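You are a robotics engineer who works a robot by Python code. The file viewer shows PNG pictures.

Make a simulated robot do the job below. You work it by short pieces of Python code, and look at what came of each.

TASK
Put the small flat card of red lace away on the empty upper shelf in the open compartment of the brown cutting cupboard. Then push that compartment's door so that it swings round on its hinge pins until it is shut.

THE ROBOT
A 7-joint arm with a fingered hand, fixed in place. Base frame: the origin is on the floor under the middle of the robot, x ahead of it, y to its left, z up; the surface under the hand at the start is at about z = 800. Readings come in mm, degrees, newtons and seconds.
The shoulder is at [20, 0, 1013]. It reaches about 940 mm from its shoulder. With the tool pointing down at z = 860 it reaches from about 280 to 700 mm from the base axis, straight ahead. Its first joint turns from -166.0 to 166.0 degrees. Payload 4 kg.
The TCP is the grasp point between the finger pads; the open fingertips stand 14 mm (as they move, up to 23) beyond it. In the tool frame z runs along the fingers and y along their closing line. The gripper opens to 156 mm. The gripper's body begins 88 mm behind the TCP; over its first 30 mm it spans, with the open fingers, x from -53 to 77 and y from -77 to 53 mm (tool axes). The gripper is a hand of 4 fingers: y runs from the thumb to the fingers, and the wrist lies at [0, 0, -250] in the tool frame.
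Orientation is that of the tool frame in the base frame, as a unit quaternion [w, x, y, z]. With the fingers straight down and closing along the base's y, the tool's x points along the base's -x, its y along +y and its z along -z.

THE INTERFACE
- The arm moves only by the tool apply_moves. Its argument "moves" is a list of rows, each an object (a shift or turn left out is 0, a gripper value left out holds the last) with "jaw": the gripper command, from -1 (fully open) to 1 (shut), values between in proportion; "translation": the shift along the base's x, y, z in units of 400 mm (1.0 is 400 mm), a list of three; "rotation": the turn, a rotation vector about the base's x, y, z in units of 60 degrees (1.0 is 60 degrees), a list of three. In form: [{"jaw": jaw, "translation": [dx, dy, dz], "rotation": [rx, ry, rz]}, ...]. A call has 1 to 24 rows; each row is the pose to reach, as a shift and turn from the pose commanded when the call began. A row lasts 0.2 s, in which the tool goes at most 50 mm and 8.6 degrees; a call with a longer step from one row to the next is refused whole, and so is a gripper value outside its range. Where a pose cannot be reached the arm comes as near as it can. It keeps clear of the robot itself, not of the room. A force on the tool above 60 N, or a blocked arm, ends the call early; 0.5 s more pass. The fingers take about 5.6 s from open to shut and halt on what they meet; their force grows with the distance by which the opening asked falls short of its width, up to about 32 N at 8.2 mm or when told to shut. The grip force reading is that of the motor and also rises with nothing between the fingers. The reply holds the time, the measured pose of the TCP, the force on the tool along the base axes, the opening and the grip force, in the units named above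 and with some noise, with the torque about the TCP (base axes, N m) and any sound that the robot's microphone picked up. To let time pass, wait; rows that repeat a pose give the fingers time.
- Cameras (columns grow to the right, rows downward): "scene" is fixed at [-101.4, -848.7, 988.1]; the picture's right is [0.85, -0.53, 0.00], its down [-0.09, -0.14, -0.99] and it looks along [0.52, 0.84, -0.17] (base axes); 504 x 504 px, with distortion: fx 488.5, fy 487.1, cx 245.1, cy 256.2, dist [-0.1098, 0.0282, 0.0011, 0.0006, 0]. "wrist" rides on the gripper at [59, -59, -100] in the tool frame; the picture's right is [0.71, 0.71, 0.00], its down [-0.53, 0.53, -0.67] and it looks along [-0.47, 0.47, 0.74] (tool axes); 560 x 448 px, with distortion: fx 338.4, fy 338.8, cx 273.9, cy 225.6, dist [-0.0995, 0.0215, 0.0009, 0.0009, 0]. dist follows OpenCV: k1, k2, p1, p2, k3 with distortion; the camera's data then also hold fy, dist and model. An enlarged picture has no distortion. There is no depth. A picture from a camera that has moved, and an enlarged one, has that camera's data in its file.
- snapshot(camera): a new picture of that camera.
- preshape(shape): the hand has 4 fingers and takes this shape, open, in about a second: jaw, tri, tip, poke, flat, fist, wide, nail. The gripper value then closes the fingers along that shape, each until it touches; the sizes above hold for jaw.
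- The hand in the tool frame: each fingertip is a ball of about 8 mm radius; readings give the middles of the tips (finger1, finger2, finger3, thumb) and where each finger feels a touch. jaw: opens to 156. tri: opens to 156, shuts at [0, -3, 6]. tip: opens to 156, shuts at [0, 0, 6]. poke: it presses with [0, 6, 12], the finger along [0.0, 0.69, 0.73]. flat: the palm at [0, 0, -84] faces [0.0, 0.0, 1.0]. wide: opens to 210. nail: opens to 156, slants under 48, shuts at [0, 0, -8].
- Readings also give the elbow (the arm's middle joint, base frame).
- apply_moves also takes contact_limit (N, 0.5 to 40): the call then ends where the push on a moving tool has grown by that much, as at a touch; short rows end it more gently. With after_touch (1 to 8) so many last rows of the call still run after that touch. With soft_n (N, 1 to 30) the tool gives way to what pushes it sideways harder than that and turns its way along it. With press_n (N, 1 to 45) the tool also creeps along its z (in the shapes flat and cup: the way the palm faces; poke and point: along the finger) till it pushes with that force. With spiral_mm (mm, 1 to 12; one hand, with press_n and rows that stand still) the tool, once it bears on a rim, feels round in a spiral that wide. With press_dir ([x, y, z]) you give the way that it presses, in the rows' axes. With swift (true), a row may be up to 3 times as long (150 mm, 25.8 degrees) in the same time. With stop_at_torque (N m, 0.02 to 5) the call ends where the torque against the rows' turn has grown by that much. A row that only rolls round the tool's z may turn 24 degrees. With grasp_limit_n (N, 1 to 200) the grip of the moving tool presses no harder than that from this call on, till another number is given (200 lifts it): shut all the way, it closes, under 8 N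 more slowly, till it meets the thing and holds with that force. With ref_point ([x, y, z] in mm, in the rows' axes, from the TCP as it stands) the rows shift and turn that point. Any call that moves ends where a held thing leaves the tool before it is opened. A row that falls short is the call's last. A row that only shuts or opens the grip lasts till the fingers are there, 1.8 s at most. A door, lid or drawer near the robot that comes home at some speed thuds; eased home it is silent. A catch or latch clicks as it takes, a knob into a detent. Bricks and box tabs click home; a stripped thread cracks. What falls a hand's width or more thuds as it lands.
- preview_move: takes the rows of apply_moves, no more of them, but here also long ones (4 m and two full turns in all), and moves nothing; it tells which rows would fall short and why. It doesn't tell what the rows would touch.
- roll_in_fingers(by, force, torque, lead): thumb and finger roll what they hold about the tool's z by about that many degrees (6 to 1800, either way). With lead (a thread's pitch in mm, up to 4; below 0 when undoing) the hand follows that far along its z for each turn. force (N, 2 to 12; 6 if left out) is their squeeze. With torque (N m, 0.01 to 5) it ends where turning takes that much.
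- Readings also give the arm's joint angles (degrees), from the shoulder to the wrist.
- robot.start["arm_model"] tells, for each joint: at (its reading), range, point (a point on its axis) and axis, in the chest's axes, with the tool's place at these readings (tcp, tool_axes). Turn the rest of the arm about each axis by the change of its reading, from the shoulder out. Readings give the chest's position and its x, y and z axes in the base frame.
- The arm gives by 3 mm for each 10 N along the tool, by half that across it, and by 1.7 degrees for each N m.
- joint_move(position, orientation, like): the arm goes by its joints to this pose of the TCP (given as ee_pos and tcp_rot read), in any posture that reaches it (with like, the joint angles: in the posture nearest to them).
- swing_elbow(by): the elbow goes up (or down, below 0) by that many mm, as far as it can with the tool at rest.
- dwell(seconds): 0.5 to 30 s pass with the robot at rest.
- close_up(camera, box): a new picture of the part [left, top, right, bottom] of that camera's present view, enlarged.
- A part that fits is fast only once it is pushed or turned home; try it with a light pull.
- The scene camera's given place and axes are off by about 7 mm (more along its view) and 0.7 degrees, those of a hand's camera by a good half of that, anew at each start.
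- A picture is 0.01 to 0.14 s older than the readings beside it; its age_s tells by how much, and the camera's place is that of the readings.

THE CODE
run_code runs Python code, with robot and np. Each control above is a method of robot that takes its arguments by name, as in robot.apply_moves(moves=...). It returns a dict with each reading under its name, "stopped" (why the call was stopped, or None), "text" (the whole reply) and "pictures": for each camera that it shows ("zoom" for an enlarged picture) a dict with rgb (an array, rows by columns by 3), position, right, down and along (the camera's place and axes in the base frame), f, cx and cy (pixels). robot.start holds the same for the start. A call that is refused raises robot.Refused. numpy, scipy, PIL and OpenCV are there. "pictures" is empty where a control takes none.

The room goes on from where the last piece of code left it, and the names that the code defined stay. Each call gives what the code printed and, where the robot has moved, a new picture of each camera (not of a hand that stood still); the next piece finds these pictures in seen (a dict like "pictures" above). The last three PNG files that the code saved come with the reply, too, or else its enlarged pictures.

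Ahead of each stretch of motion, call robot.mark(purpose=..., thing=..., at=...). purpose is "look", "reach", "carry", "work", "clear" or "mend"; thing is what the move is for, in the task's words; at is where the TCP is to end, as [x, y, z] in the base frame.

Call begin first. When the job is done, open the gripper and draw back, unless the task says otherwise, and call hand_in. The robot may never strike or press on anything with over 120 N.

Request:
begin()

```text
The code runs in /workdir/runs/start0.
clock: 0.0
ee_pos: [387.7, 240.4, 1075.1]
tcp_rot: [0.0, 0.0, 1.0, 0.0]
ft_force: [0.7, -0.6, -0.2]
moment: [0.01, -0.01, 0.02]
grip_width: 155.8
grip_force: 0.0
shape: jaw
fingertips: [[86.2, 0.1, 6.5], [0.4, 86.4, 5.8], [-86.3, 0.3, 6.0], [-0.1, -86.3, 5.8]]
joint angles: [31.9, 38.3, 96.8, 90.4, 141.9, -93.9, 153.7]
elbow: [209.8, -73.5, 1273.4]
chest position: [0.1, -0.2, 1013.1]
chest axes: [[1.0, 0.0004, 0.0], [-0.0004, 1.0, 0.0], [0.0, 0.0, 1.0]]
at 0 s; pictures: scene, wrist
```

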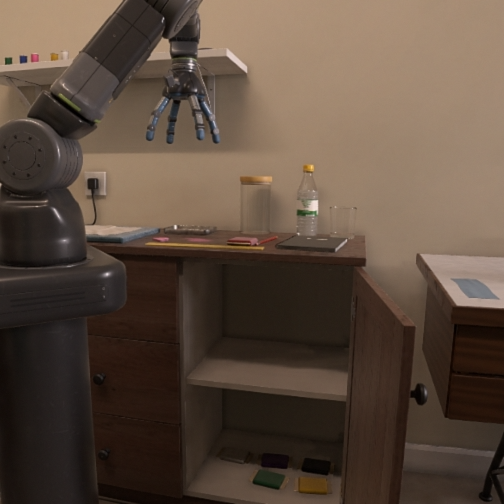

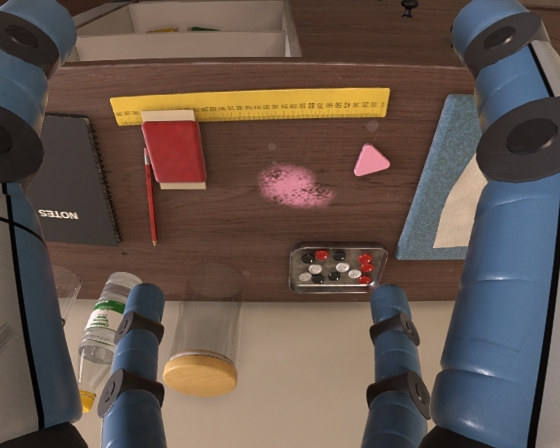

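```python
import numpy as np, cv2
from PIL import Image
print({k:v for k,v in robot.start.items() if k not in('pictures',)})
for k,p in robot.start['pictures'].items():
    print(k,{a:b for a,b in p.items() if a!='rgb'})
z1=robot.close_up(camera='scene',box=[140,150,440,450])
z2=robot.close_up(camera='wrist',box=[100,80,260,208])
z3=robot.close_up(camera='scene',box=[205,200,295,290])
print({a:b for a,b in z2['pictures']['zoom'].items() if a!='rgb'}, z2['pictures']['zoom']['rgb'].shape)
```

```text
{'stopped': None, 'text': 'clock: 0.0\nee_pos: [387.7, 240.4, 1075.1]\ntcp_rot: [0.0, 0.0, 1.0, 0.0]\nft_force: [0.7, -0.6, -0.2]\nmoment: [0.01, -0.01, 0.02]\ngrip_width: 155.8\ngrip_force: 0.0\nshape: jaw\nfingertips: [[86.2, 0.1, 6.5], [0.4, 86.4, 5.8], [-86.3, 0.3, 6.0], [-0.1, -86.3, 5.8]]\njoint angles: [31.9, 38.3, 96.8, 90.4, 141.9, -93.9, 153.7]\nelbow: [209.8, -73.5, 1273.4]\nchest position: [0.1, -0.2, 1013.1]\nchest axes: [[1.0, 0.0004, 0.0], [-0.0004, 1.0, 0.0], [0.0, 0.0, 1.0]]', 'clock': 0.0, 'ee_pos': [387.7, 240.4, 1075.1], 'tcp_rot': [0.0, 0.0, 1.0, 0.0], 'ft_force': [0.7, -0.6, -0.2], 'moment': [0.01, -0.01, 0.02], 'grip_width': 155.8, 'grip_force': 0.0, 'shape': 'jaw', 'fingertips': [[86.2, 0.1, 6.5], [0.4, 86.4, 5.8], [-86.3, 0.3, 6.0], [-0.1, -86.3, 5.8]], 'joint angles': [31.9, 38.3, 96.8, 90.4, 141.9, -93.9, 153.7], 'elbow': [209.8, -73.5, 1273.4], 'chest position': [0.1, -0.2, 1013.1], 'chest axes': [[1.0, 0.0004, 0.0], [-0.0004, 1.0, 0.0], [0.0, 0.0, 1.0]], 'arm_model': {'at': [31.85, 38.29, 96.76, 90.38, 141.92, -93.89, 153.67], 'range': [[-164.0, 164.0], [-84.0, 118.0], [-147.0, 147.0], [2.0, 147.0], [-164.0, 164.0], [-115.0, 55.0], [-172.0, 172.0]], 'point': [[20.0, 0.0, -164.7], [20.0, 0.0, 0.0], [71.4, -31.9, 76.7], [208.0, -73.2, 258.4], [279.3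, 19.1, 295.5], [388.8, 240.6, 312.3], [388.8, 240.6, 242.3]], 'axis': [[0.0, 0.0, -1.0], [0.5277, 0.8494, 0.0], [0.5263, -0.327, 0.7849], [-0.7242, 0.3114, 0.6153], [0.4421, 0.8944, 0.0678], [0.8965, -0.4431, 0.0001], [0.0, 0.0, -1.0]], 'slides': [False, False, False, False, False, False, False], 'tcp': [388.8, 240.6, 62.0], 'tool_axes': [[-1.0, -0.0004, 0.0], [-0.0004, 1.0, 0.0], [0.0, 0.0, -1.0]]}}
scene {'position': array([-101.4, -848.7,  988.1]), 'right': array([ 0.8482, -0.5297,  0.    ]), 'down': array([-0.0884, -0.1416, -0.986 ]), 'along': array([ 0.5222,  0.8363, -0.1669]), 'f': 488.5, 'cx': 245.1, 'cy': 256.2, 'fy': 487.1, 'dist': array([-0.1098,  0.0282,  0.0011,  0.0006,  0.    ]), 'model': 'radial', 'age_s': 0.099}
wrist {'position': array([ 329.5,  182.7, 1175.1]), 'right': array([-7.071e-01,  7.071e-01,  3.000e-04]), 'down': array([0.5262, 0.5259, 0.6682]), 'along': array([ 0.4724,  0.4727, -0.7439]), 'f': 338.4, 'cx': 273.9, 'cy': 225.6, 'fy': 338.8, 'dist': array([-0.0995,  0.0215,  0.0009,  0.0009,  0.    ]), 'model': 'radial', 'age_s': 0.032}
{'position': array([ 329.5,  182.7, 1175.1]), 'right': array([-7.071e-01,  7.071e-01,  3.000e-04]), 'down': array([0.5262, 0.5259, 0.6682]), 'along': array([ 0.4724,  0.4727, -0.7439]), 'f': 1117.3, 'cx': 603.8, 'cy': 503.4, 'age_s': 0.032} (445, 560, 3)
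at 0 s; pictures: 002_zoom.png, 003_zoom.png, 004_zoom.png
```

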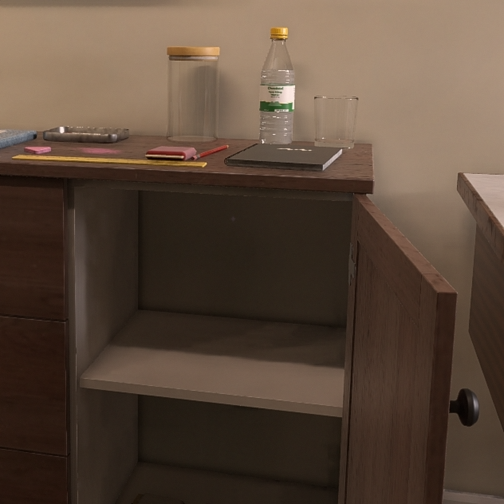

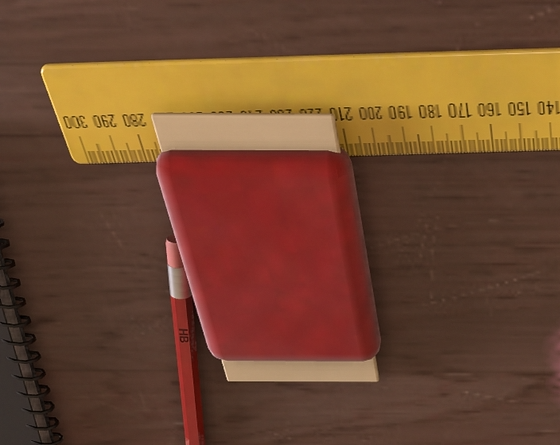

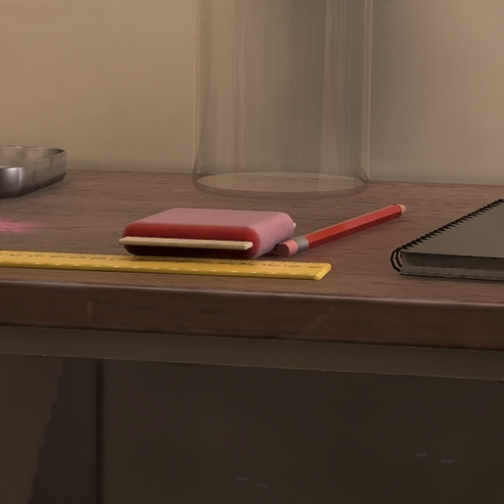

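```python
from scipy.spatial.transform import Rotation as Rot
def ray(p,u,v):
    f=p['f'];fy=p.get('fy',f)
    if 'dist' in p and p['dist'] is not None:
        K=np.array([[f,0,p['cx']],[0,fy,p['cy']],[0,0,1.]])
        x,y=cv2.undistortPoints(np.array([[[u,v]]],float),K,np.array(p['dist']))[0,0]
    else: x,y=(u-p['cx'])/f,(v-p['cy'])/fy
    d=x*np.array(p['right'])+y*np.array(p['down'])+np.array(p['along'])
    return np.array(p['position'],float),d/np.linalg.norm(d)
def onz(p,u,v,z):
    o,d=ray(p,u,v);return o+d*(z-o[2])/d[2]
def onplane(p,u,v,p0,n):
    o,d=ray(p,u,v);return o+d*np.dot(np.array(p0)-o,n)/np.dot(d,n)
def tri(*obs):
    A=np.zeros((3,3));b=np.zeros(3);rs=[]
    for p,u,v in obs:
        o,d=ray(p,u,v);M=np.eye(3)-np.outer(d,d);A+=M;b+=M@o;rs.append((o,M))
    x=np.linalg.solve(A,b)
    return x.round(1),[round(float(np.linalg.norm(M@(x-o))),1) for o,M in rs]
def proj(p,X):
    X=np.atleast_2d(np.array(X,float))-np.array(p['position'])
    R=np.array([p['right'],p['down'],p['along']]);Xc=X@R.T
    f=p['f'];fy=p.get('fy',f)
    K=np.array([[f,0,p['cx']],[0,fy,p['cy']],[0,0,1.]])
    d=np.array(p['dist']) if p.get('dist') is not None else np.zeros(5)
    return cv2.projectPoints(Xc,np.zeros(3),np.zeros(3),K,d)[0][:,0]
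S0=robot.start['pictures']['scene'];W0=robot.start['pictures']['wrist']
Z1=z1['pictures']['zoom'];Z2=z2['pictures']['zoom'];Z3=z3['pictures']['zoom']
print('ruler near-right corner',tri((Z2,41,65),(Z3,325,279)))
print('ruler far-right corner',tri((Z2,75,164),(Z3,331,264)))
print('card front right',tri((Z2,153,114),(Z3,248,243)))
print('card front left',tri((Z2,333,113),(Z3,120,239)))
print('eraser',tri((Z2,171,240),(Z3,283,247)))
print('pencil tip',tri((W0,155,246),(Z3,407,207)))
def zoom(cam,box,name=None):
    p=robot.close_up(camera=cam,box=box)['pictures']['zoom']
    if name: Image.fromarray(p['rgb']).resize((p['rgb'].shape[1]*2,p['rgb'].shape[0]*2),Image.LANCZOS).save(name)
    return p
def bright(p,name,g=0.6,s=2):
    im=(255*(p['rgb']/255.)**g).astype(np.uint8)
    Image.fromarray(im).resize((im.shape[1]*s,im.shape[0]*s),Image.LANCZOS).save(name)
Z4=zoom('wrist',[50,0,330,130]);bright(Z4,'a.png')
Z5=zoom('scene',[160,225,439,504]);bright(Z5,'b.png')
bright(W0,'c.png')
```

```text
ruler near-right corner (array([567.7, 146.7, 798.8]), [5.2, 5.2])
ruler far-right corner (array([589.6, 172.4, 801.1]), [4.1, 4.1])
card front right (array([548.8, 181.9, 812.2]), [5.6, 5.6])
card front left (array([505.8, 224.1, 812.7]), [5.8, 5.8])
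eraser (array([589.5, 212.1, 804.3]), [3.8, 3.8])
pencil tip (array([736.5, 316.3, 801.4]), [3.9, 3.9])
at 0 s; pictures: a.png, b.png, c.png
```

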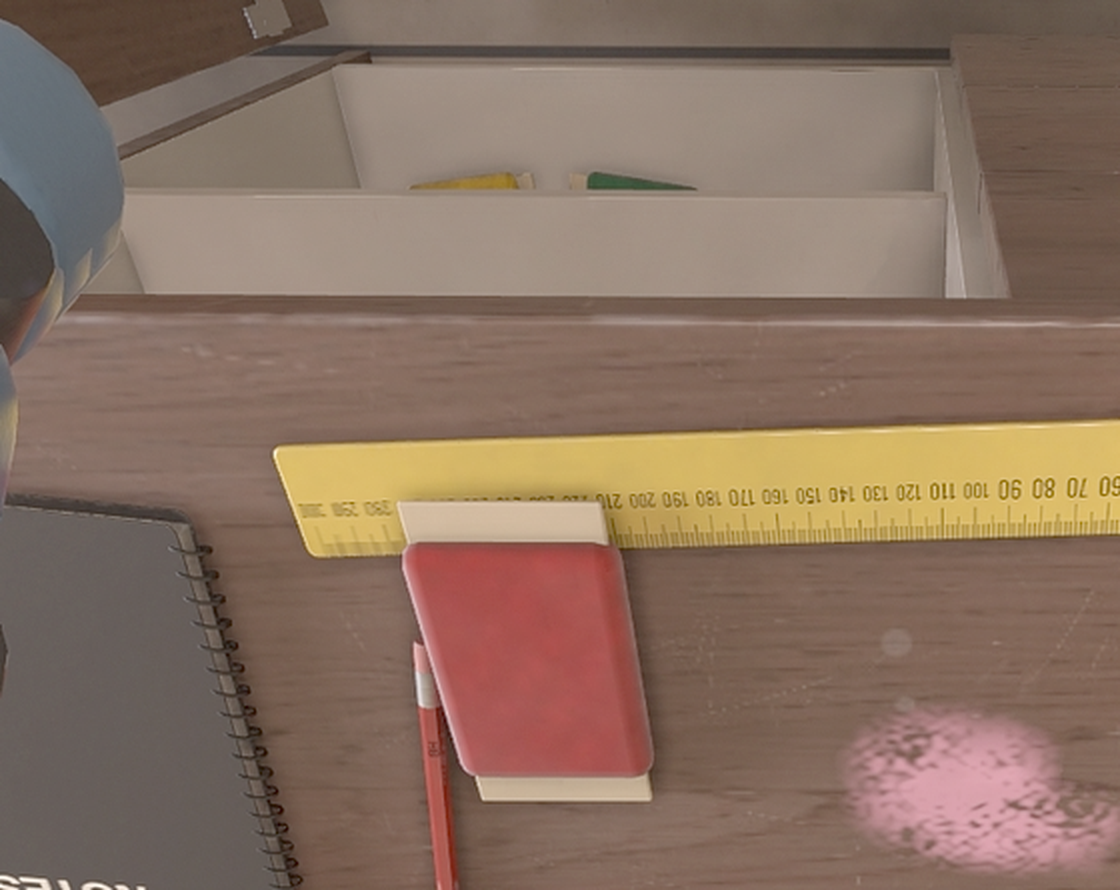

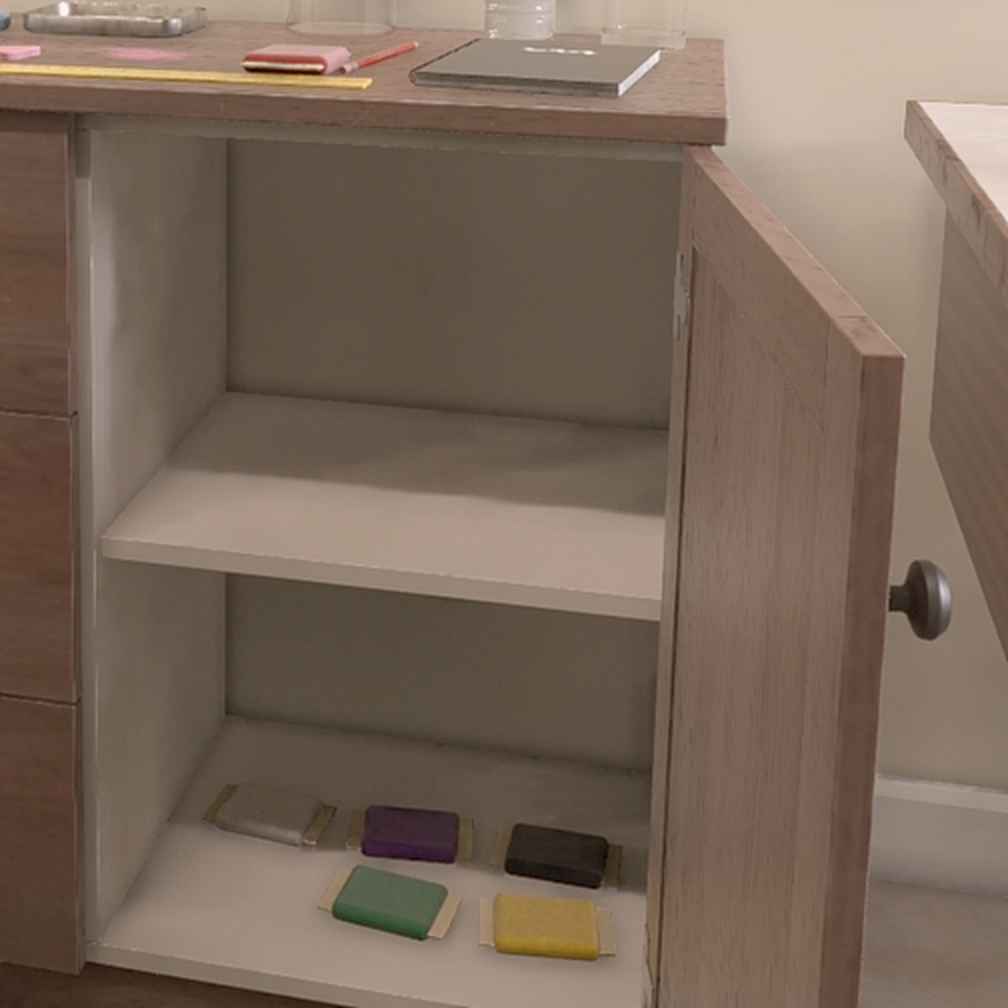

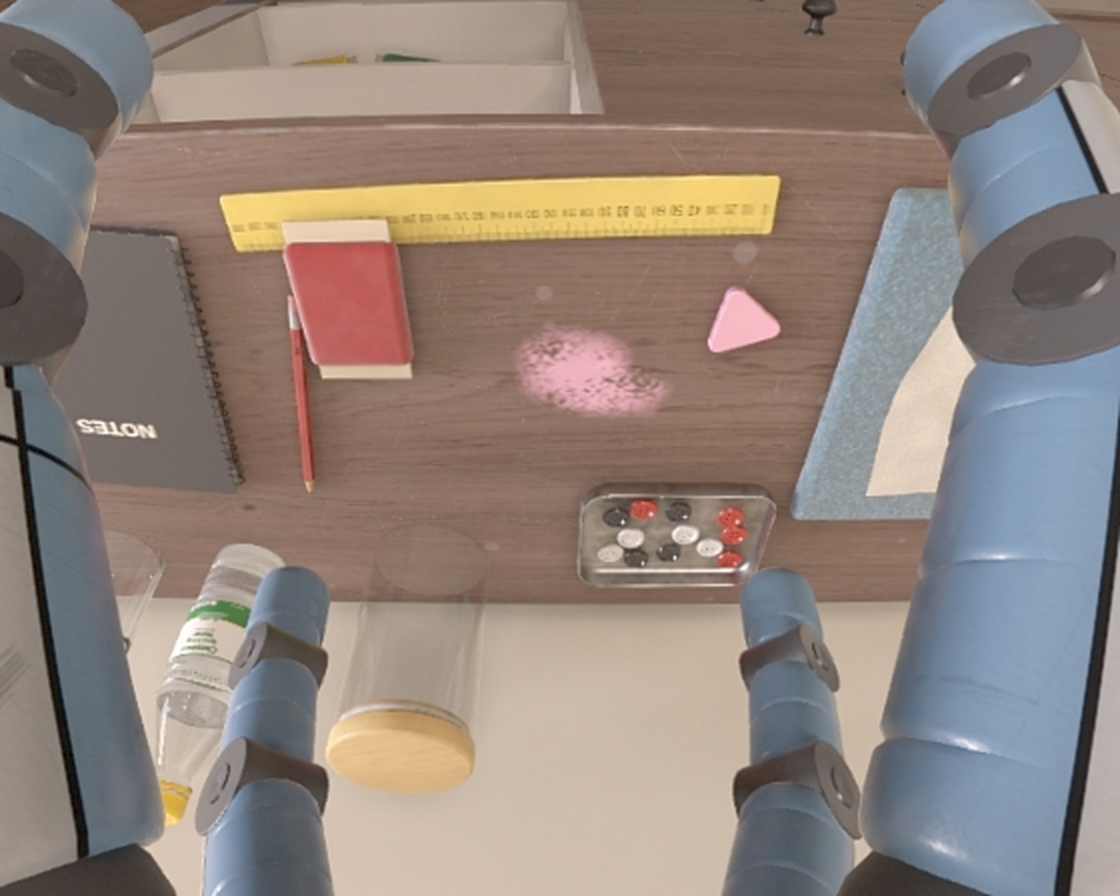

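```python
np.set_printoptions(suppress=True,precision=2,linewidth=150)
def h(u,v): return (u/2-0.25,v/2-0.25)
a=onz(Z4,*h(100,319),800);b=onz(Z4,*h(1100,323),800);c=onz(W0,*h(920,134),800)
print('front edge',a,b,c,np.degrees(np.arctan2(*(c-a)[[1,0]])))
print('back edge',onz(W0,*h(340,602),800),onz(W0,*h(900,601),800))
print('ruler',onz(Z2,41,65,802),onz(W0,*h(780,176),802),np.linalg.norm(onz(Z2,41,65,802)-onz(W0,*h(780,176),802)))
print('ticks 300..150',np.linalg.norm(onz(Z2,85,163,802)-onz(Z2,526,151,802)))
print('shelf front-left top',tri((Z4,*h(945,196)),(Z5,*h(103,539))))
print('bottom front-left top',tri((Z4,*h(936,70)),(Z5,*h(97,943))))
print('yellow',tri((Z4,*h(531,173)),(Z5,*h(479,944))))
print('green',tri((Z4,*h(571,173)),(Z5,*h(446,937))))
for nm,uv,z in [('c FR',(153,114),810),('c FL',(333,113),810),('c BR',(228,381),810),('c BL',(378,381),810),('red FR',(160,152),816),('red FL',(336,153),818),('red BR',(215,359),816),('red BL',(365,360),818),('eraser',(171,240),804),('pen',(187,400),804)]:
    print(nm,onz(Z2,*uv,z))
print('top corner scene',onz(Z5,*h(726,118),800),onz(Z5,*h(724,40),800),onz(Z5,*h(0,85),800))
Z6=zoom('scene',[335,250,435,350]);bright(Z6,'a.png')
Z7=zoom('scene',[220,220,270,270]);bright(Z7,'b.png')
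Z8=zoom('scene',[320,220,504,504]);bright(Z8,'c.png')
```

```text
front edge [562.08  98.07 800.  ] [365.31 296.35 800.  ] [261.01 399.7  800.  ] 134.94694022326834
back edge [842.31 416.52 800.  ] [464.56 797.41 800.  ]
ruler [560.17 149.39 802.  ] [330.65 365.4  802.  ] 315.1781468638783
ticks 300..150 155.667664456411
shelf front-left top (array([422.5, 300.1, 435. ]), [4.7, 4.7])
bottom front-left top (array([410.5, 294.7,  92.4]), [1.6, 1.6])
yellow (array([669.5, 125.6,  95.6]), [1.9, 1.9])
green (array([649.7, 146.1,  96.3]), [3.6, 3.6])
c FR [544.14 184.24 810.  ]
c FL [501.29 226.61 810.  ]
c BR [621.05 261.89 810.  ]
c BL [578.66 304.31 810.  ]
red FR [550.71 192.65 816.  ]
red FL [508.09 234.49 818.  ]
red BR [610.8  251.32 816.  ]
red BL [568.79 292.05 818.  ]
eraser [585.64 213.5  804.  ]
pen [646.09 256.5  804.  ]
top corner scene [704.13 -74.31 800.  ] [1000.57  216.96  800.  ] [357.09 309.13 800.  ]
at 0 s; pictures: a.png, b.png, c.png
```

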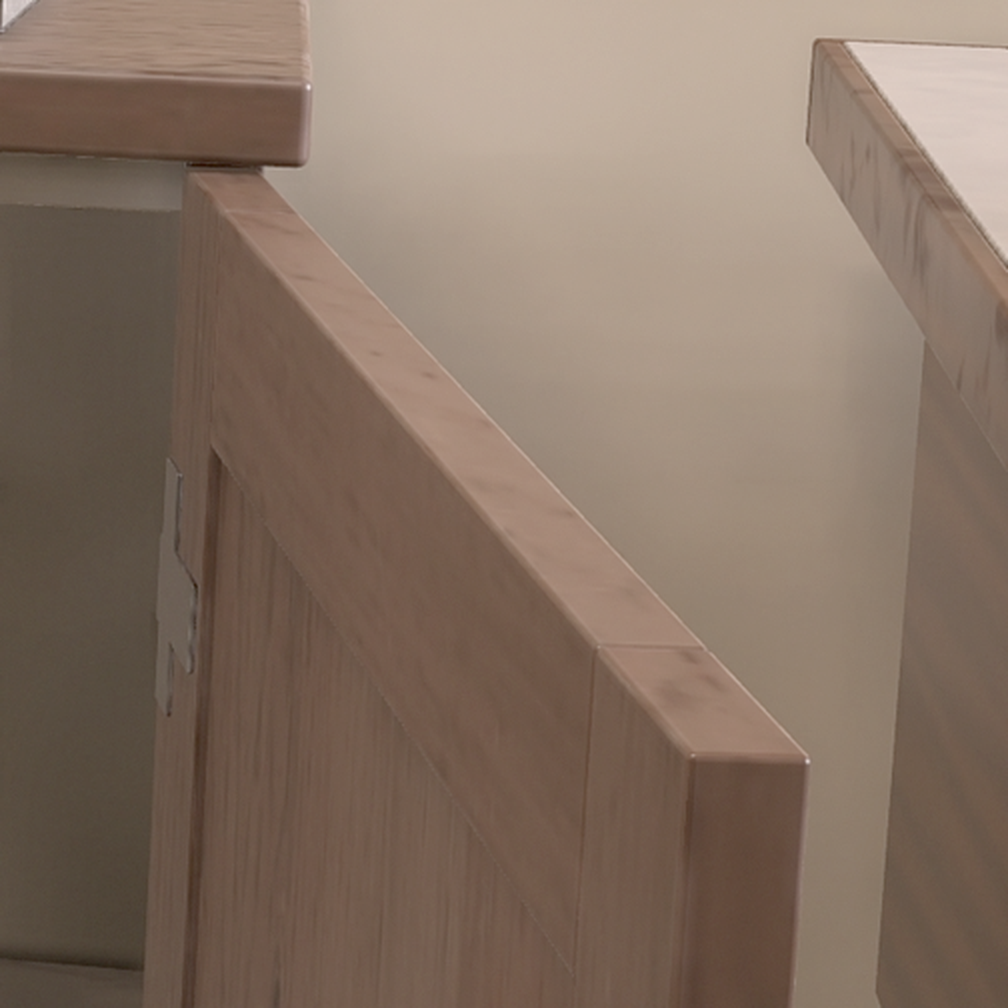

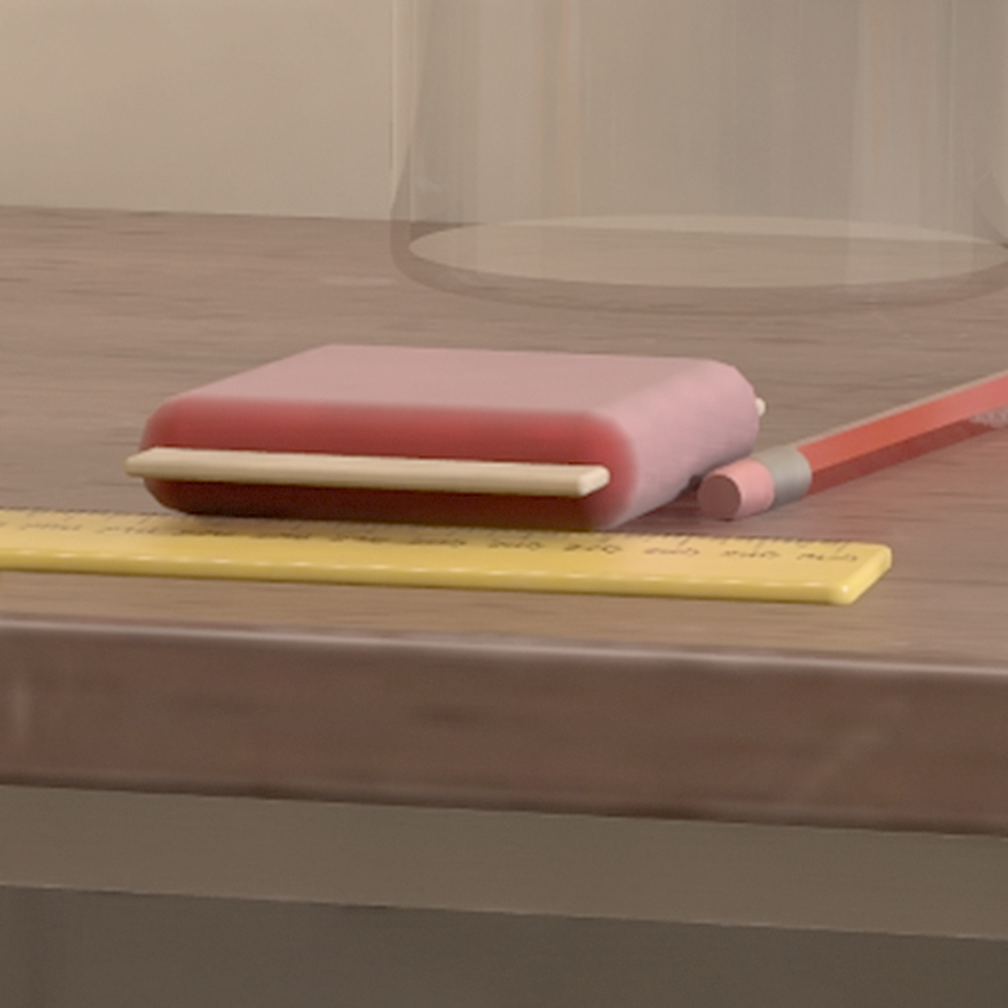

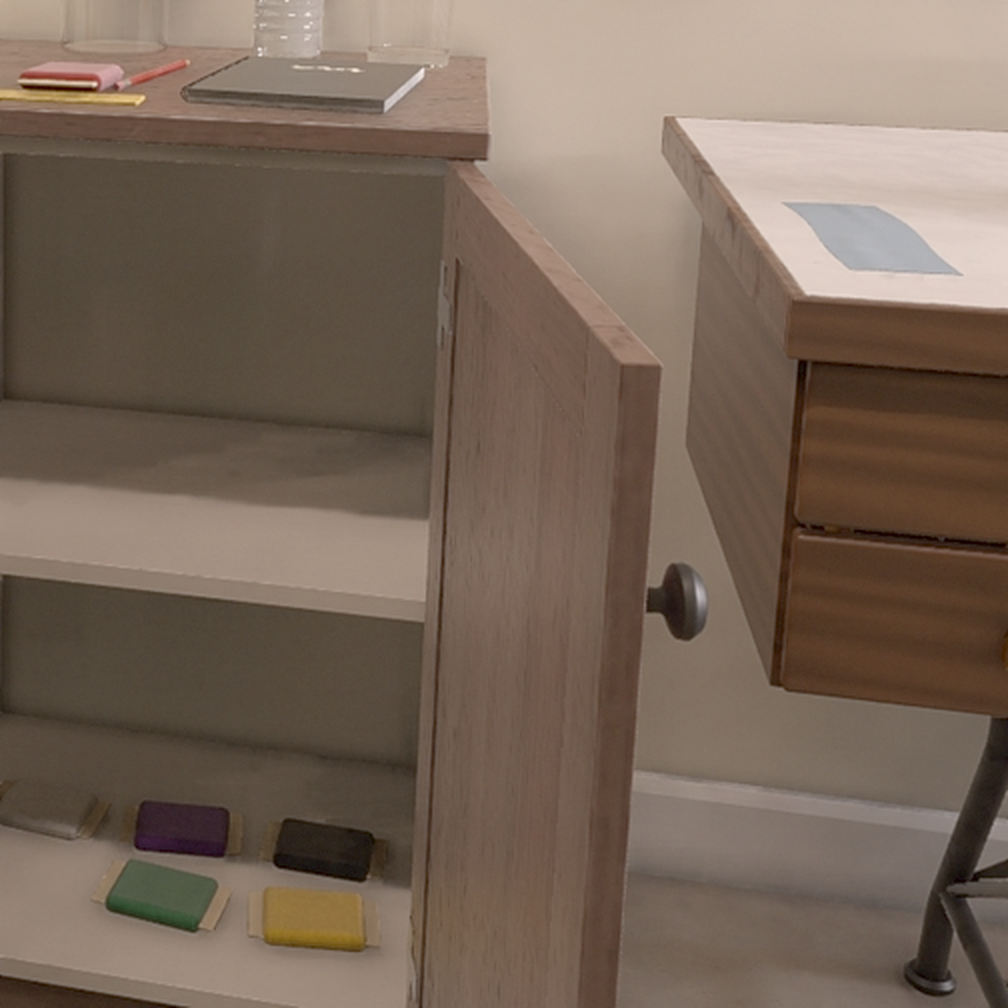

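```python
from scipy.optimize import least_squares
Nv=np.array([1,1,0])/2**.5;Lv=np.array([-1,1,0])/2**.5;Zv=np.array([0,0,1.])
C=np.array([Nv,Lv,Zv])
toC=lambda X:np.array(X,float)@C.T
toB=lambda X:np.array(X,float)@C
def adj(p,x):
    q=dict(p);R=Rot.from_rotvec(np.radians(x[3:6])).as_matrix()
    q['position']=np.array(p['position'])+x[:3]
    for k in('right','down','along'): q[k]=R@np.array(p[k])
    return q
pairs=[((Z2,41,65),(Z7,*h(846,588))),((Z2,75,164),(Z7,*h(892,545))),((Z2,153,114),(Z7,*h(586,473))),((Z2,333,113),(Z7,*h(126,457))),((Z2,171,241),(Z7,*h(719,494))),((W0,155,246),(Z3,407,207)),
((Z4,*h(945,196)),(Z5,*h(103,539))),((Z4,*h(531,173)),(Z5,*h(479,944))),((Z4,*h(571,173)),(Z5,*h(446,937))),((Z2,228,381),(Z7,*h(765,401)))]
def res(x):
    r=list(x[:3]/5)+list(x[3:6]/0.45)+list(x[6:9]/2.5)+list(x[9:12]/0.25)
    for (a,b) in pairs:
        o1,d1=ray(adj(a[0],x[6:]),*a[1:]);o2,d2=ray(adj(b[0],x[:6]),*b[1:])
        n=np.cross(d1,d2);n/=np.linalg.norm(n);r.append(np.dot(o1-o2,n)/1.0)
    return r
s=least_squares(res,np.zeros(12),diff_step=None,x_scale=1);xs=s.x[:6];xw=s.x[6:];print(s.x,np.array(s.fun[12:]))
for a,b in pairs: print(toC(tri((adj(a[0],xw),*a[1:]),(adj(b[0],xs),*b[1:]))[0]))
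A5=adj(Z5,xs);A6=adj(Z6,xs);A7=adj(Z7,xs);A8=adj(Z8,xs);A4=adj(Z4,xw)
print('front edge w',toC(onz(A4,*h(100,319),800)),toC(onz(A4,*h(1100,323),800)))
onN=lambda p,u,v,n:toC(onplane(p,u,v,Nv*n,Nv))
print('top edge',onN(A5,*h(0,85),468),onN(A6,*h(310,85),468),'under',onN(A6,*h(305,165),468))
print('rail',onN(A6,*h(180,210),500),onN(A5,*h(92,130),500))
print('drawer edge',onN(A5,*h(70,414),482),onN(A5,*h(76,702),482),onN(A5,*h(78,974),482))
print('shelf front',onN(A5,*h(103,539),510),onN(A5,*h(660,602),510),onN(A5,*h(660,620),510))
print('shelf back',toC(onz(A5,*h(228,391),435)))
for z in (768,772,776):
    print(z,'door top',[toC(onz(A6,*h(*uv),z)) for uv in [(190,172),(260,172),(692,756),(808,758)]])
print('table corner',toC(onz(A8,*h(793,298),750)),toC(onz(A8,*h(667,118),750)))
```

```text
[-3.53  1.75  0.02 -0.02 -0.37  0.42  0.88 -0.44 -0.01 -0.01  0.08  0.06] [-0.3  -0.01 -1.36 -0.68  1.95 -0.07  0.27  1.51 -1.54  0.11]
[ 499.71 -288.15  807.4 ]
[ 533.58 -287.37  808.  ]
[ 511.73 -251.94  818.5 ]
[ 511.17 -192.83  818.6 ]
[ 561.44 -259.79  810.2 ]
[ 732.14 -288.5   810.  ]
[507.77 -82.24 439.5 ]
[ 558.83 -379.08  105.  ]
[ 559.25 -350.8   105.6 ]
[ 621.19 -252.37  814.  ]
front edge w [ 466.83 -328.37  800.  ] [467.68 -49.23 800.  ]
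top edge [468.   -22.15 802.31] [ 468.   -541.07  801.9 ] under [ 468.   -540.79  782.73]
rail [ 500.   -512.11  764.35] [500.   -81.08 766.05]
drawer edge [482.   -66.64 549.23] [482.   -67.32 313.73] [482.   -64.85  77.44]
shelf front [510.   -81.23 438.37] [ 510.   -509.69  435.83] [ 510.   -510.23  421.93]
shelf back [884.91 -75.31 435.  ]
768 door top [array([ 532.32, -513.81,  768.  ]), array([ 536.95, -530.89,  768.  ]), array([  59.69, -596.05,  768.  ]), array([  63.06, -613.1 ,  768.  ])]
772 door top [array([ 510.42, -514.01,  772.  ]), array([ 514.96, -530.78,  772.  ]), array([  46.37, -594.75,  772.  ]), array([  49.68, -611.49,  772.  ])]
776 door top [array([ 488.51, -514.21,  776.  ]), array([ 492.97, -530.67,  776.  ]), array([  33.06, -593.45,  776.  ]), array([  36.31, -609.89,  776.  ])]
table corner [ 267.17 -703.14  750.  ] [ 913.03 -705.14  750.  ]
at 0 s; pictures: none, as the robot has not moved
```

```python
from scipy.spatial.transform import Slerp
AM=robot.start['arm_model']
def fk(q):
    pts=[np.array(p,float) for p in AM['point']]+[np.array(AM['tcp'],float)]
    ax=[np.array(a,float) for a in AM['axis']];R=np.array(AM['tool_axes']).T
    for i in range(7):
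        Q=Rot.from_rotvec(ax[i]/np.linalg.norm(ax[i])*np.radians(q[i]-AM['at'][i])).as_matrix()
        for j in range(i+1,8): pts[j]=pts[i]+Q@(pts[j]-pts[i])
        for j in range(i+1,7): ax[j]=Q@ax[j]
        R=Q@R
    return np.array(pts)+[0,0,1013],R
def q2R(q): return Rot.from_quat([q[1],q[2],q[3],q[0]])
def Rtilt(th):
    t=np.radians(th);z=np.sin(t)*Nv-np.cos(t)*Zv;y=Lv;return Rot.from_matrix(np.array([np.cross(y,z),y,z]).T)
cmd={'p':np.array(robot.start['ee_pos']),'R':q2R(robot.start['tcp_rot'])}
jawof=lambda w:1-2*w/156
def rows_from(poses):
    out=[]
    for ps in poses:
        r={'translation':list(map(float,(ps[0]-cmd['p'])/400)),'rotation':list(map(float,np.degrees((ps[1]*cmd['R'].inv()).as_rotvec())/60))}
        if len(ps)>2 and ps[2] is not None: r['jaw']=float(ps[2])
        out.append(r)
    return out
def line(p1,R1,n,jaw=None,p0=None,R0=None,ease=True):
    p0=cmd['p'] if p0 is None else p0;R0=cmd['R'] if R0 is None else R0
    sl=Slerp([0,1],Rot.concatenate([R0,R1]));o=[]
    for i in range(1,n+1):
        t=i/n
        if ease: t=0.5*t+0.5*(3*t*t-2*t**3)
        o.append((p0+(p1-p0)*t,sl(min(t,1)),jaw))
    return o
last=robot.start
def go(poses,**k):
    global last
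    r=robot.apply_moves(moves=rows_from(poses),**k);last=r
    if r['stopped'] or 'soft_n' in k or 'press_n' in k: cmd['p']=np.array(r['ee_pos']);cmd['R']=q2R(r['tcp_rot'])
    else: cmd['p']=poses[-1][0];cmd['R']=poses[-1][1]
    print(r['text']);print('C:',toC(r['ee_pos']),'cmd',toC(cmd['p']),'elbow',toC(r['elbow']))
    return r
RG=Rtilt(35);zG=RG.as_matrix()[:,2]
pin=lambda c:toB(c)-14*zG
pv=robot.preview_move(moves=rows_from([(pin(c),RG) for c in [(525,-224,885),(549,-224,812),(540,-224,860),(350,-240,850),(350,-280,560),(585,-290,480),(585,-290,446)]]))
print(pv['text'])
```

```text
every row is in reach
fingertips at the last pose, as now bent (base frame): [[567.0, 156.0, 403.0], [556.0, 266.0, 453.0], [666.0, 255.0, 502.0], [677.0, 145.0, 453.0]]
at 0 s; pictures: scene, wrist
```

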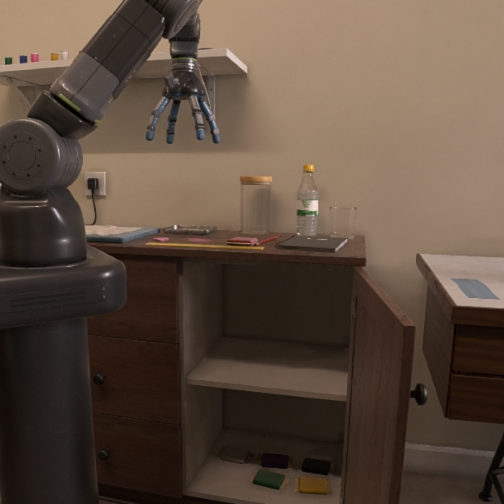

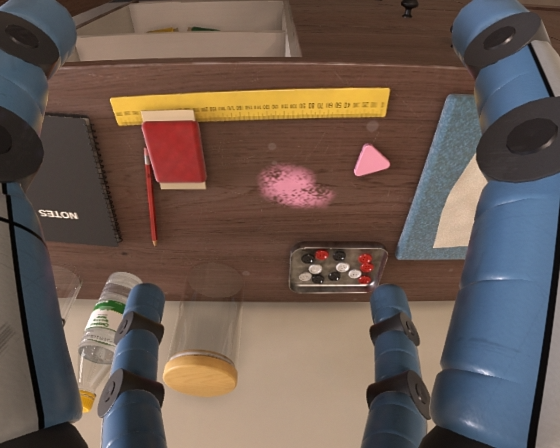

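```python
robot.mark(purpose='reach',thing='small flat card of red lace',at=[float(v) for v in pin((548,-224,814)).round()])
r=robot.preshape(shape='tip');print(r['fingertips'])
r=go(line(pin((530,-224,885)),RG,12,jawof(96)))
```

```text
[[108.4, -0.1, -6.4], [0.4, 86.4, 5.8], [-108.4, 0.0, -6.1], [-0.1, -86.3, 5.8]]
clock: 3.9
ee_pos: [528.1, 212.6, 896.4]
tcp_rot: [0.278, -0.364, 0.882, 0.114]
ft_force: [0.5, 1.2, 0.3]
moment: [-0.03, -0.01, 0.01]
grip_width: 96.9
grip_force: 0.0
shape: tip
fingertips: [[115.1, -0.2, -12.4], [-0.2, 55.9, 6.8], [-114.5, 0.1, -11.7], [-0.1, -56.1, 6.4]]
joint angles: [49.6, 61.9, 89.1, 116.0, 100.2, -44.9, 116.1]
elbow: [236.6, -195.4, 1166.6]
joints allow a turn about the tool's z of: [100.0, -280.0]
chest position: [0.1, -0.2, 1013.1]
chest axes: [[1.0, 0.0, 0.0], [0.0, 1.0, 0.0], [0.0, 0.0, 1.0]]
C: [ 523.75 -223.09  896.4 ] cmd [ 521.97 -224.    896.47] elbow [  29.13 -305.47 1166.6 ]
at 4 s; pictures: scene, wrist
```

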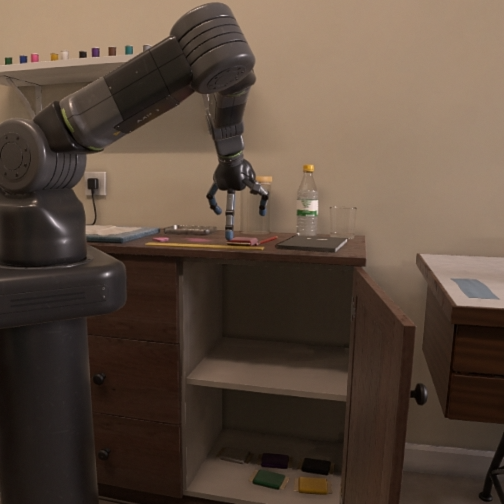

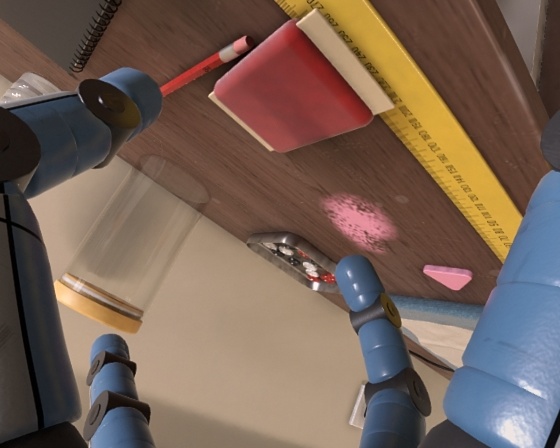

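```python
W1=seen['wrist'];S1=seen['scene'];r1=last
Z9=zoom('wrist',[190,0,410,176]);bright(Z9,'a.png',0.7)
Z10=zoom('scene',[190,150,300,260]);bright(Z10,'b.png',0.7)
bright(Z2,'c.png',0.7)
```

```text
at 4 s; pictures: a.png, b.png, c.png
```

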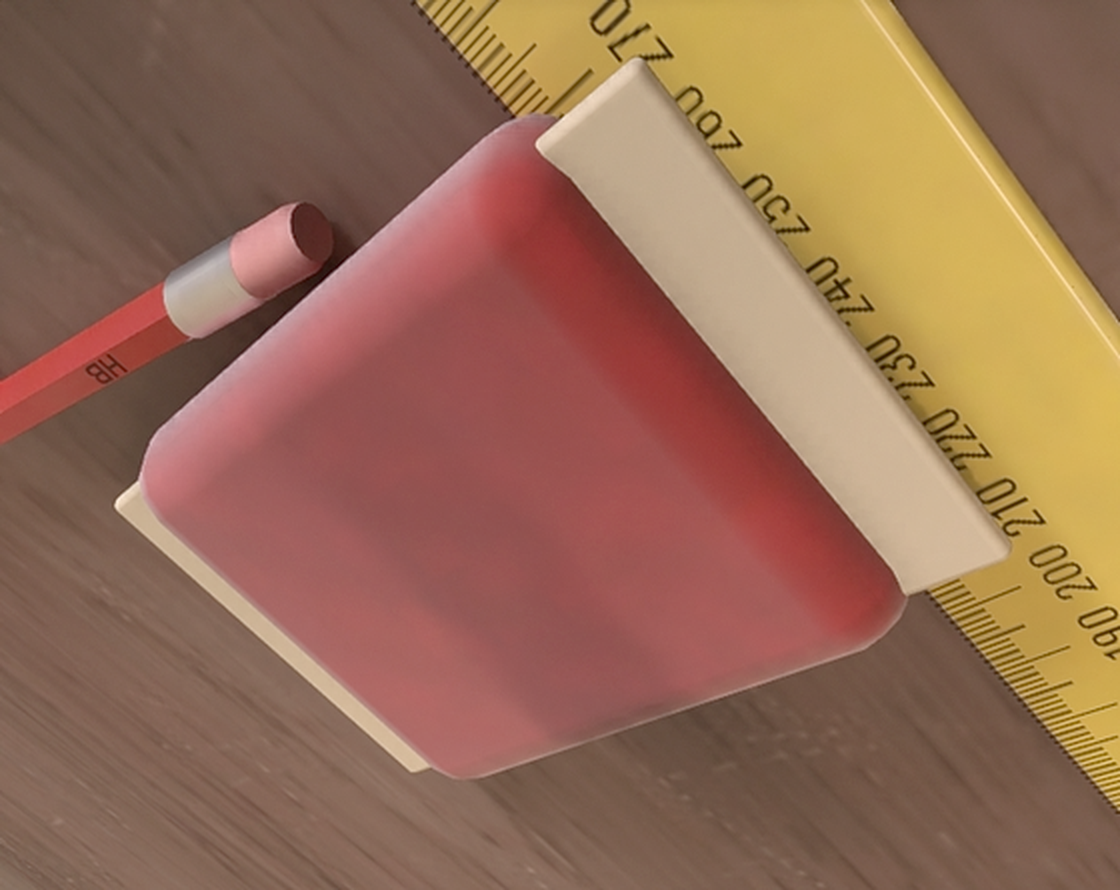

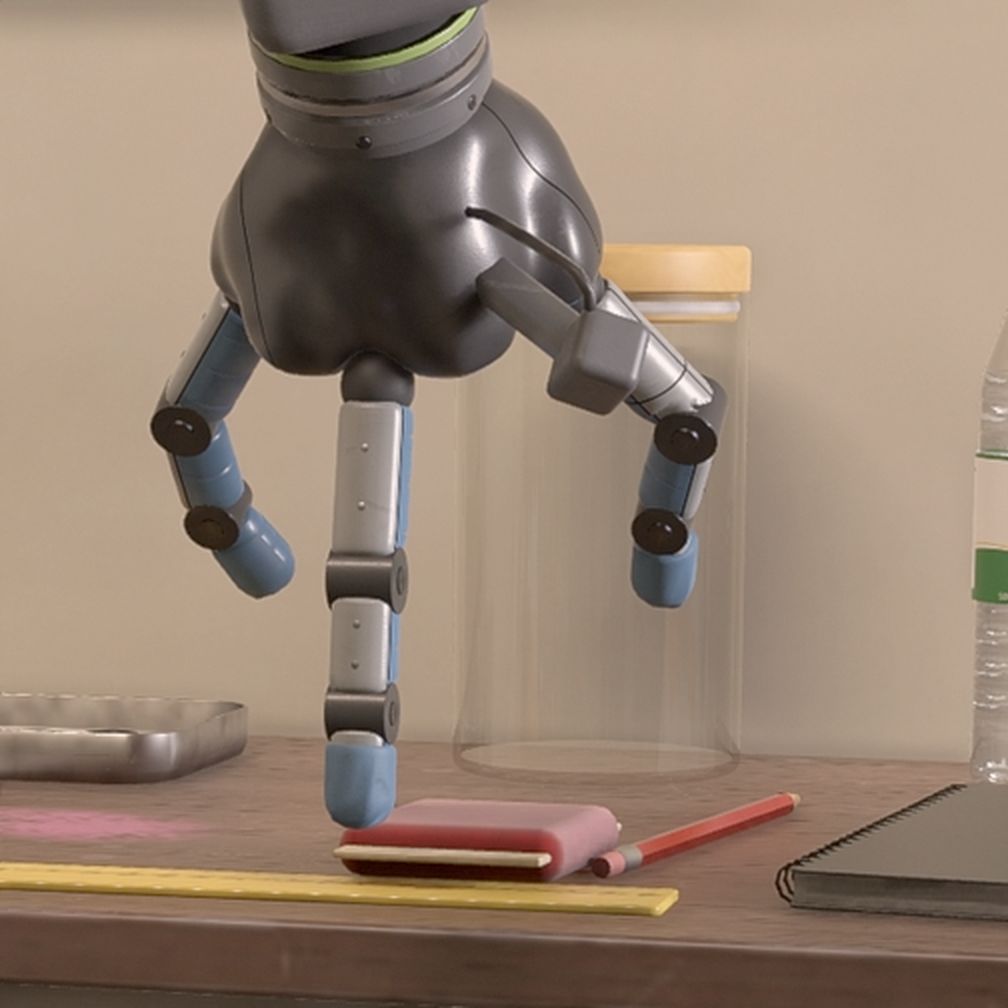

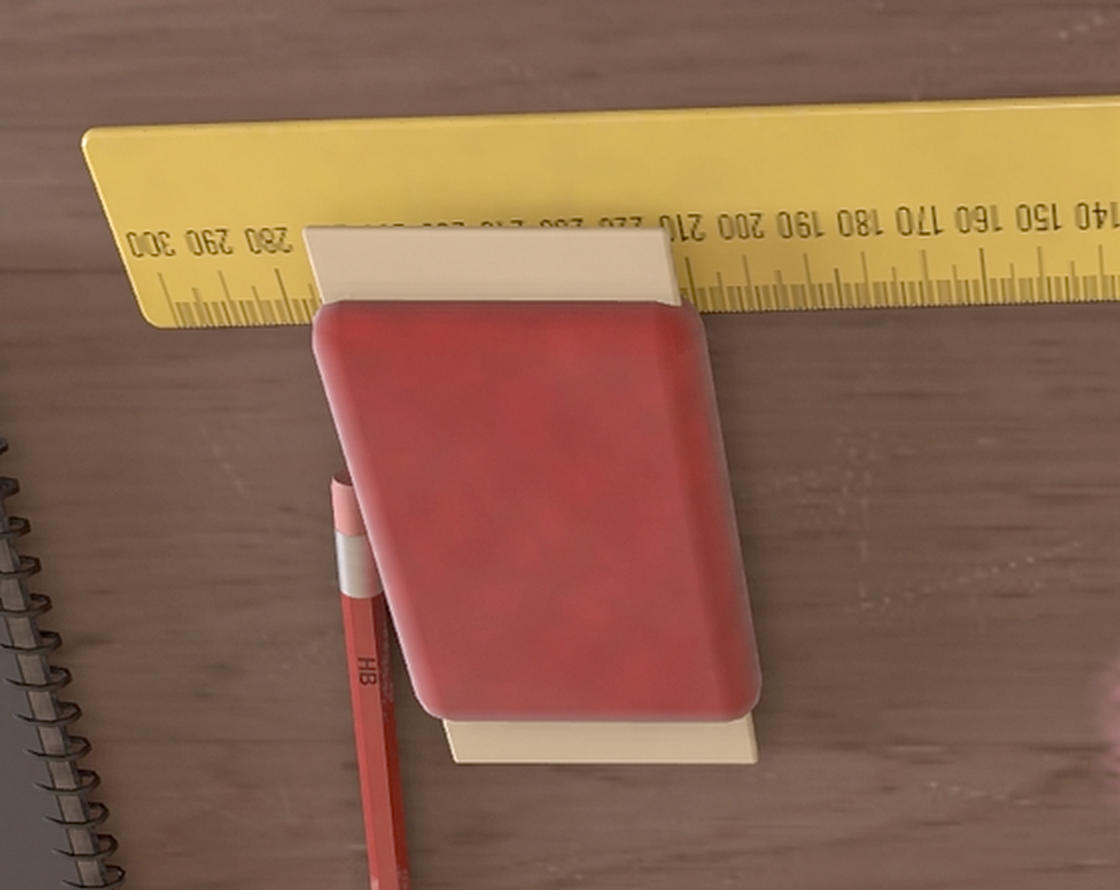

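```python
def adjw(p,x):
    M=np.array([p['right'],p['down'],p['along']]).T
    return adj(p,np.r_[M@x[:3],M@x[3:6]])
def iss(p): return np.linalg.norm(np.array(p['position'])-S0['position'])<1
def cal(p,x=None):
    x=XC if x is None else x
    return adj(p,x[:6]) if iss(p) else adjw(p,x[6:12])
def tipsB(r): return np.array(r['ee_pos'])+q2R(r['tcp_rot']).apply(np.array(r['fingertips']))
feats={'FR':[(Z2,*h(304,228)),(Z7,*h(586,473)),(Z9,*h(638,62))],
'FL':[(Z2,*h(665,230)),(Z7,*h(126,457)),(Z9,*h(1012,552))],
'BR':[(Z2,*h(454,763)),(Z7,*h(765,401)),(Z9,*h(115,507))],
'BL':[(Z2,*h(754,764)),(Z9,*h(412,772))],
'eraser':[(Z2,*h(345,480)),(Z7,*h(719,494)),(Z9,*h(312,233))],
'tick280':[(Z2,*h(293,322)),(Z9,*h(463,54))],
'rulerFR':[(Z2,*h(80,129)),(Z7,*h(846,588))],
'rulerBR':[(Z2,*h(148,329)),(Z7,*h(892,545))],
'ptip':[(W0,155,246),(Z3,407,207)],
'shelf':[(Z4,*h(945,196)),(Z5,*h(103,539))],
'yellow':[(Z4,*h(531,173)),(Z5,*h(479,944))],'green':[(Z4,*h(571,173)),(Z5,*h(446,937))]}
del feats['tick280']
T1=tipsB(r1);print(toC(T1))
print(proj(Z10,T1)*2, proj(W1,T1), proj(W0,tipsB(robot.start)))
known=[(T1[0],(Z10,*h(358,797))),(T1[1],(Z10,*h(263,568))),(T1[3],(Z10,*h(663,577))),(T1[1],(W1,353,271)),(T1[2],(W1,110,347)),(T1[3],(W1,139,95))]
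def fit():
    names=list(feats);X0=np.concatenate([tri(*feats[n])[0] for n in names])
    def res(x):
        r=list(x[:3]/5)+list(x[3:6]/0.45)+list(x[6:9]/2.5)+list(x[9:12]/0.25)
        for i,n in enumerate(names):
            X=x[12+3*i:15+3*i]
            for p,u,v in feats[n]:
                o,d=ray(cal(p,x),u,v);r+=list(np.cross(X-o,d)/(0.4+0.0007*np.linalg.norm(X-o)))
        for X,(p,u,v) in known:
            o,d=ray(cal(p,x),u,v);r+=list(np.cross(X-o,d)/1.0)
        return r
    s=least_squares(res,np.r_[np.zeros(12),X0],loss='soft_l1')
    print(s.x[:12],s.cost)
    for i,n in enumerate(names): print(n,toC(s.x[12+3*i:15+3*i]))
    return s.x[:12]
XC=fit()
for n in ('FR','FL','BR','BL','eraser'): print(n,'raw wrist',toC(tri(*[o for o in feats[n] if not iss(o[0])])[0]))
```

```text
[[ 422.32 -223.06  840.61]
 [ 527.98 -167.21  890.87]
 [ 610.89 -223.16  971.6 ]
 [ 527.34 -279.21  891.28]]
[[306.93 802.23]
 [215.02 572.38]
 [475.94 279.41]
 [603.73 578.17]] [[632.23 -28.92]
 [353.92 267.54]
 [122.47 343.92]
 [151.97 109.54]] [[479.91  37.27]
 [390.73 293.71]
 [157.2  293.85]
 [ 64.94  38.27]]
[-0.43  3.4  -1.44 -0.11 -0.19  0.59  1.2   1.09  7.35  0.28  0.28 -0.11] 9.54545917334212
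FR [ 516.01 -248.8   813.  ]
FL [ 515.89 -189.68  813.17]
BR [ 625.42 -248.99  808.85]
BL [ 625.29 -189.96  809.02]
eraser [ 565.45 -256.07  805.02]
rulerFR [ 504.07 -285.16  802.12]
rulerBR [ 538.16 -284.36  802.69]
ptip [ 736.79 -284.58  803.75]
shelf [510.38 -78.53 433.64]
yellow [ 561.49 -375.35   97.94]
green [ 561.75 -346.67   98.43]
FR raw wrist [ 513.08 -253.14  813.8 ]
FL raw wrist [ 513.01 -193.25  814.5 ]
BR raw wrist [ 623.46 -253.78  810.9 ]
BL raw wrist [ 623.53 -194.03  811.1 ]
eraser raw wrist [ 562.57 -260.78  807.  ]
at 4 s; pictures: none, as the robot has not moved
```

```python
def over(p,T,name,s=2,g=0.7):
    im=(255*(p['rgb']/255.)**g).astype(np.uint8);im=cv2.resize(im,None,fx=s,fy=s,interpolation=cv2.INTER_CUBIC)
    for q,col in((p,(255,0,0)),(cal(p),(0,255,0))):
        for X in T:
            d=X-q['position'];d/=np.linalg.norm(d);a=np.cross(d,[0.3,0.2,1]);a/=np.linalg.norm(a);b=np.cross(d,a)
            P=proj(q,[X+8*(a*np.cos(t)+b*np.sin(t)) for t in np.linspace(0,6.283,40)])
            cv2.polylines(im,[((P+0.5)*s-0.5).round().astype(np.int32)],True,col,1,cv2.LINE_AA)
    Image.fromarray(im).save(name)
over(W1,T1,'a.png');over(W0,tipsB(robot.start),'b.png');over(Z10,T1,'c.png')
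```

```text
at 4 s; pictures: a.png, b.png, c.png
```

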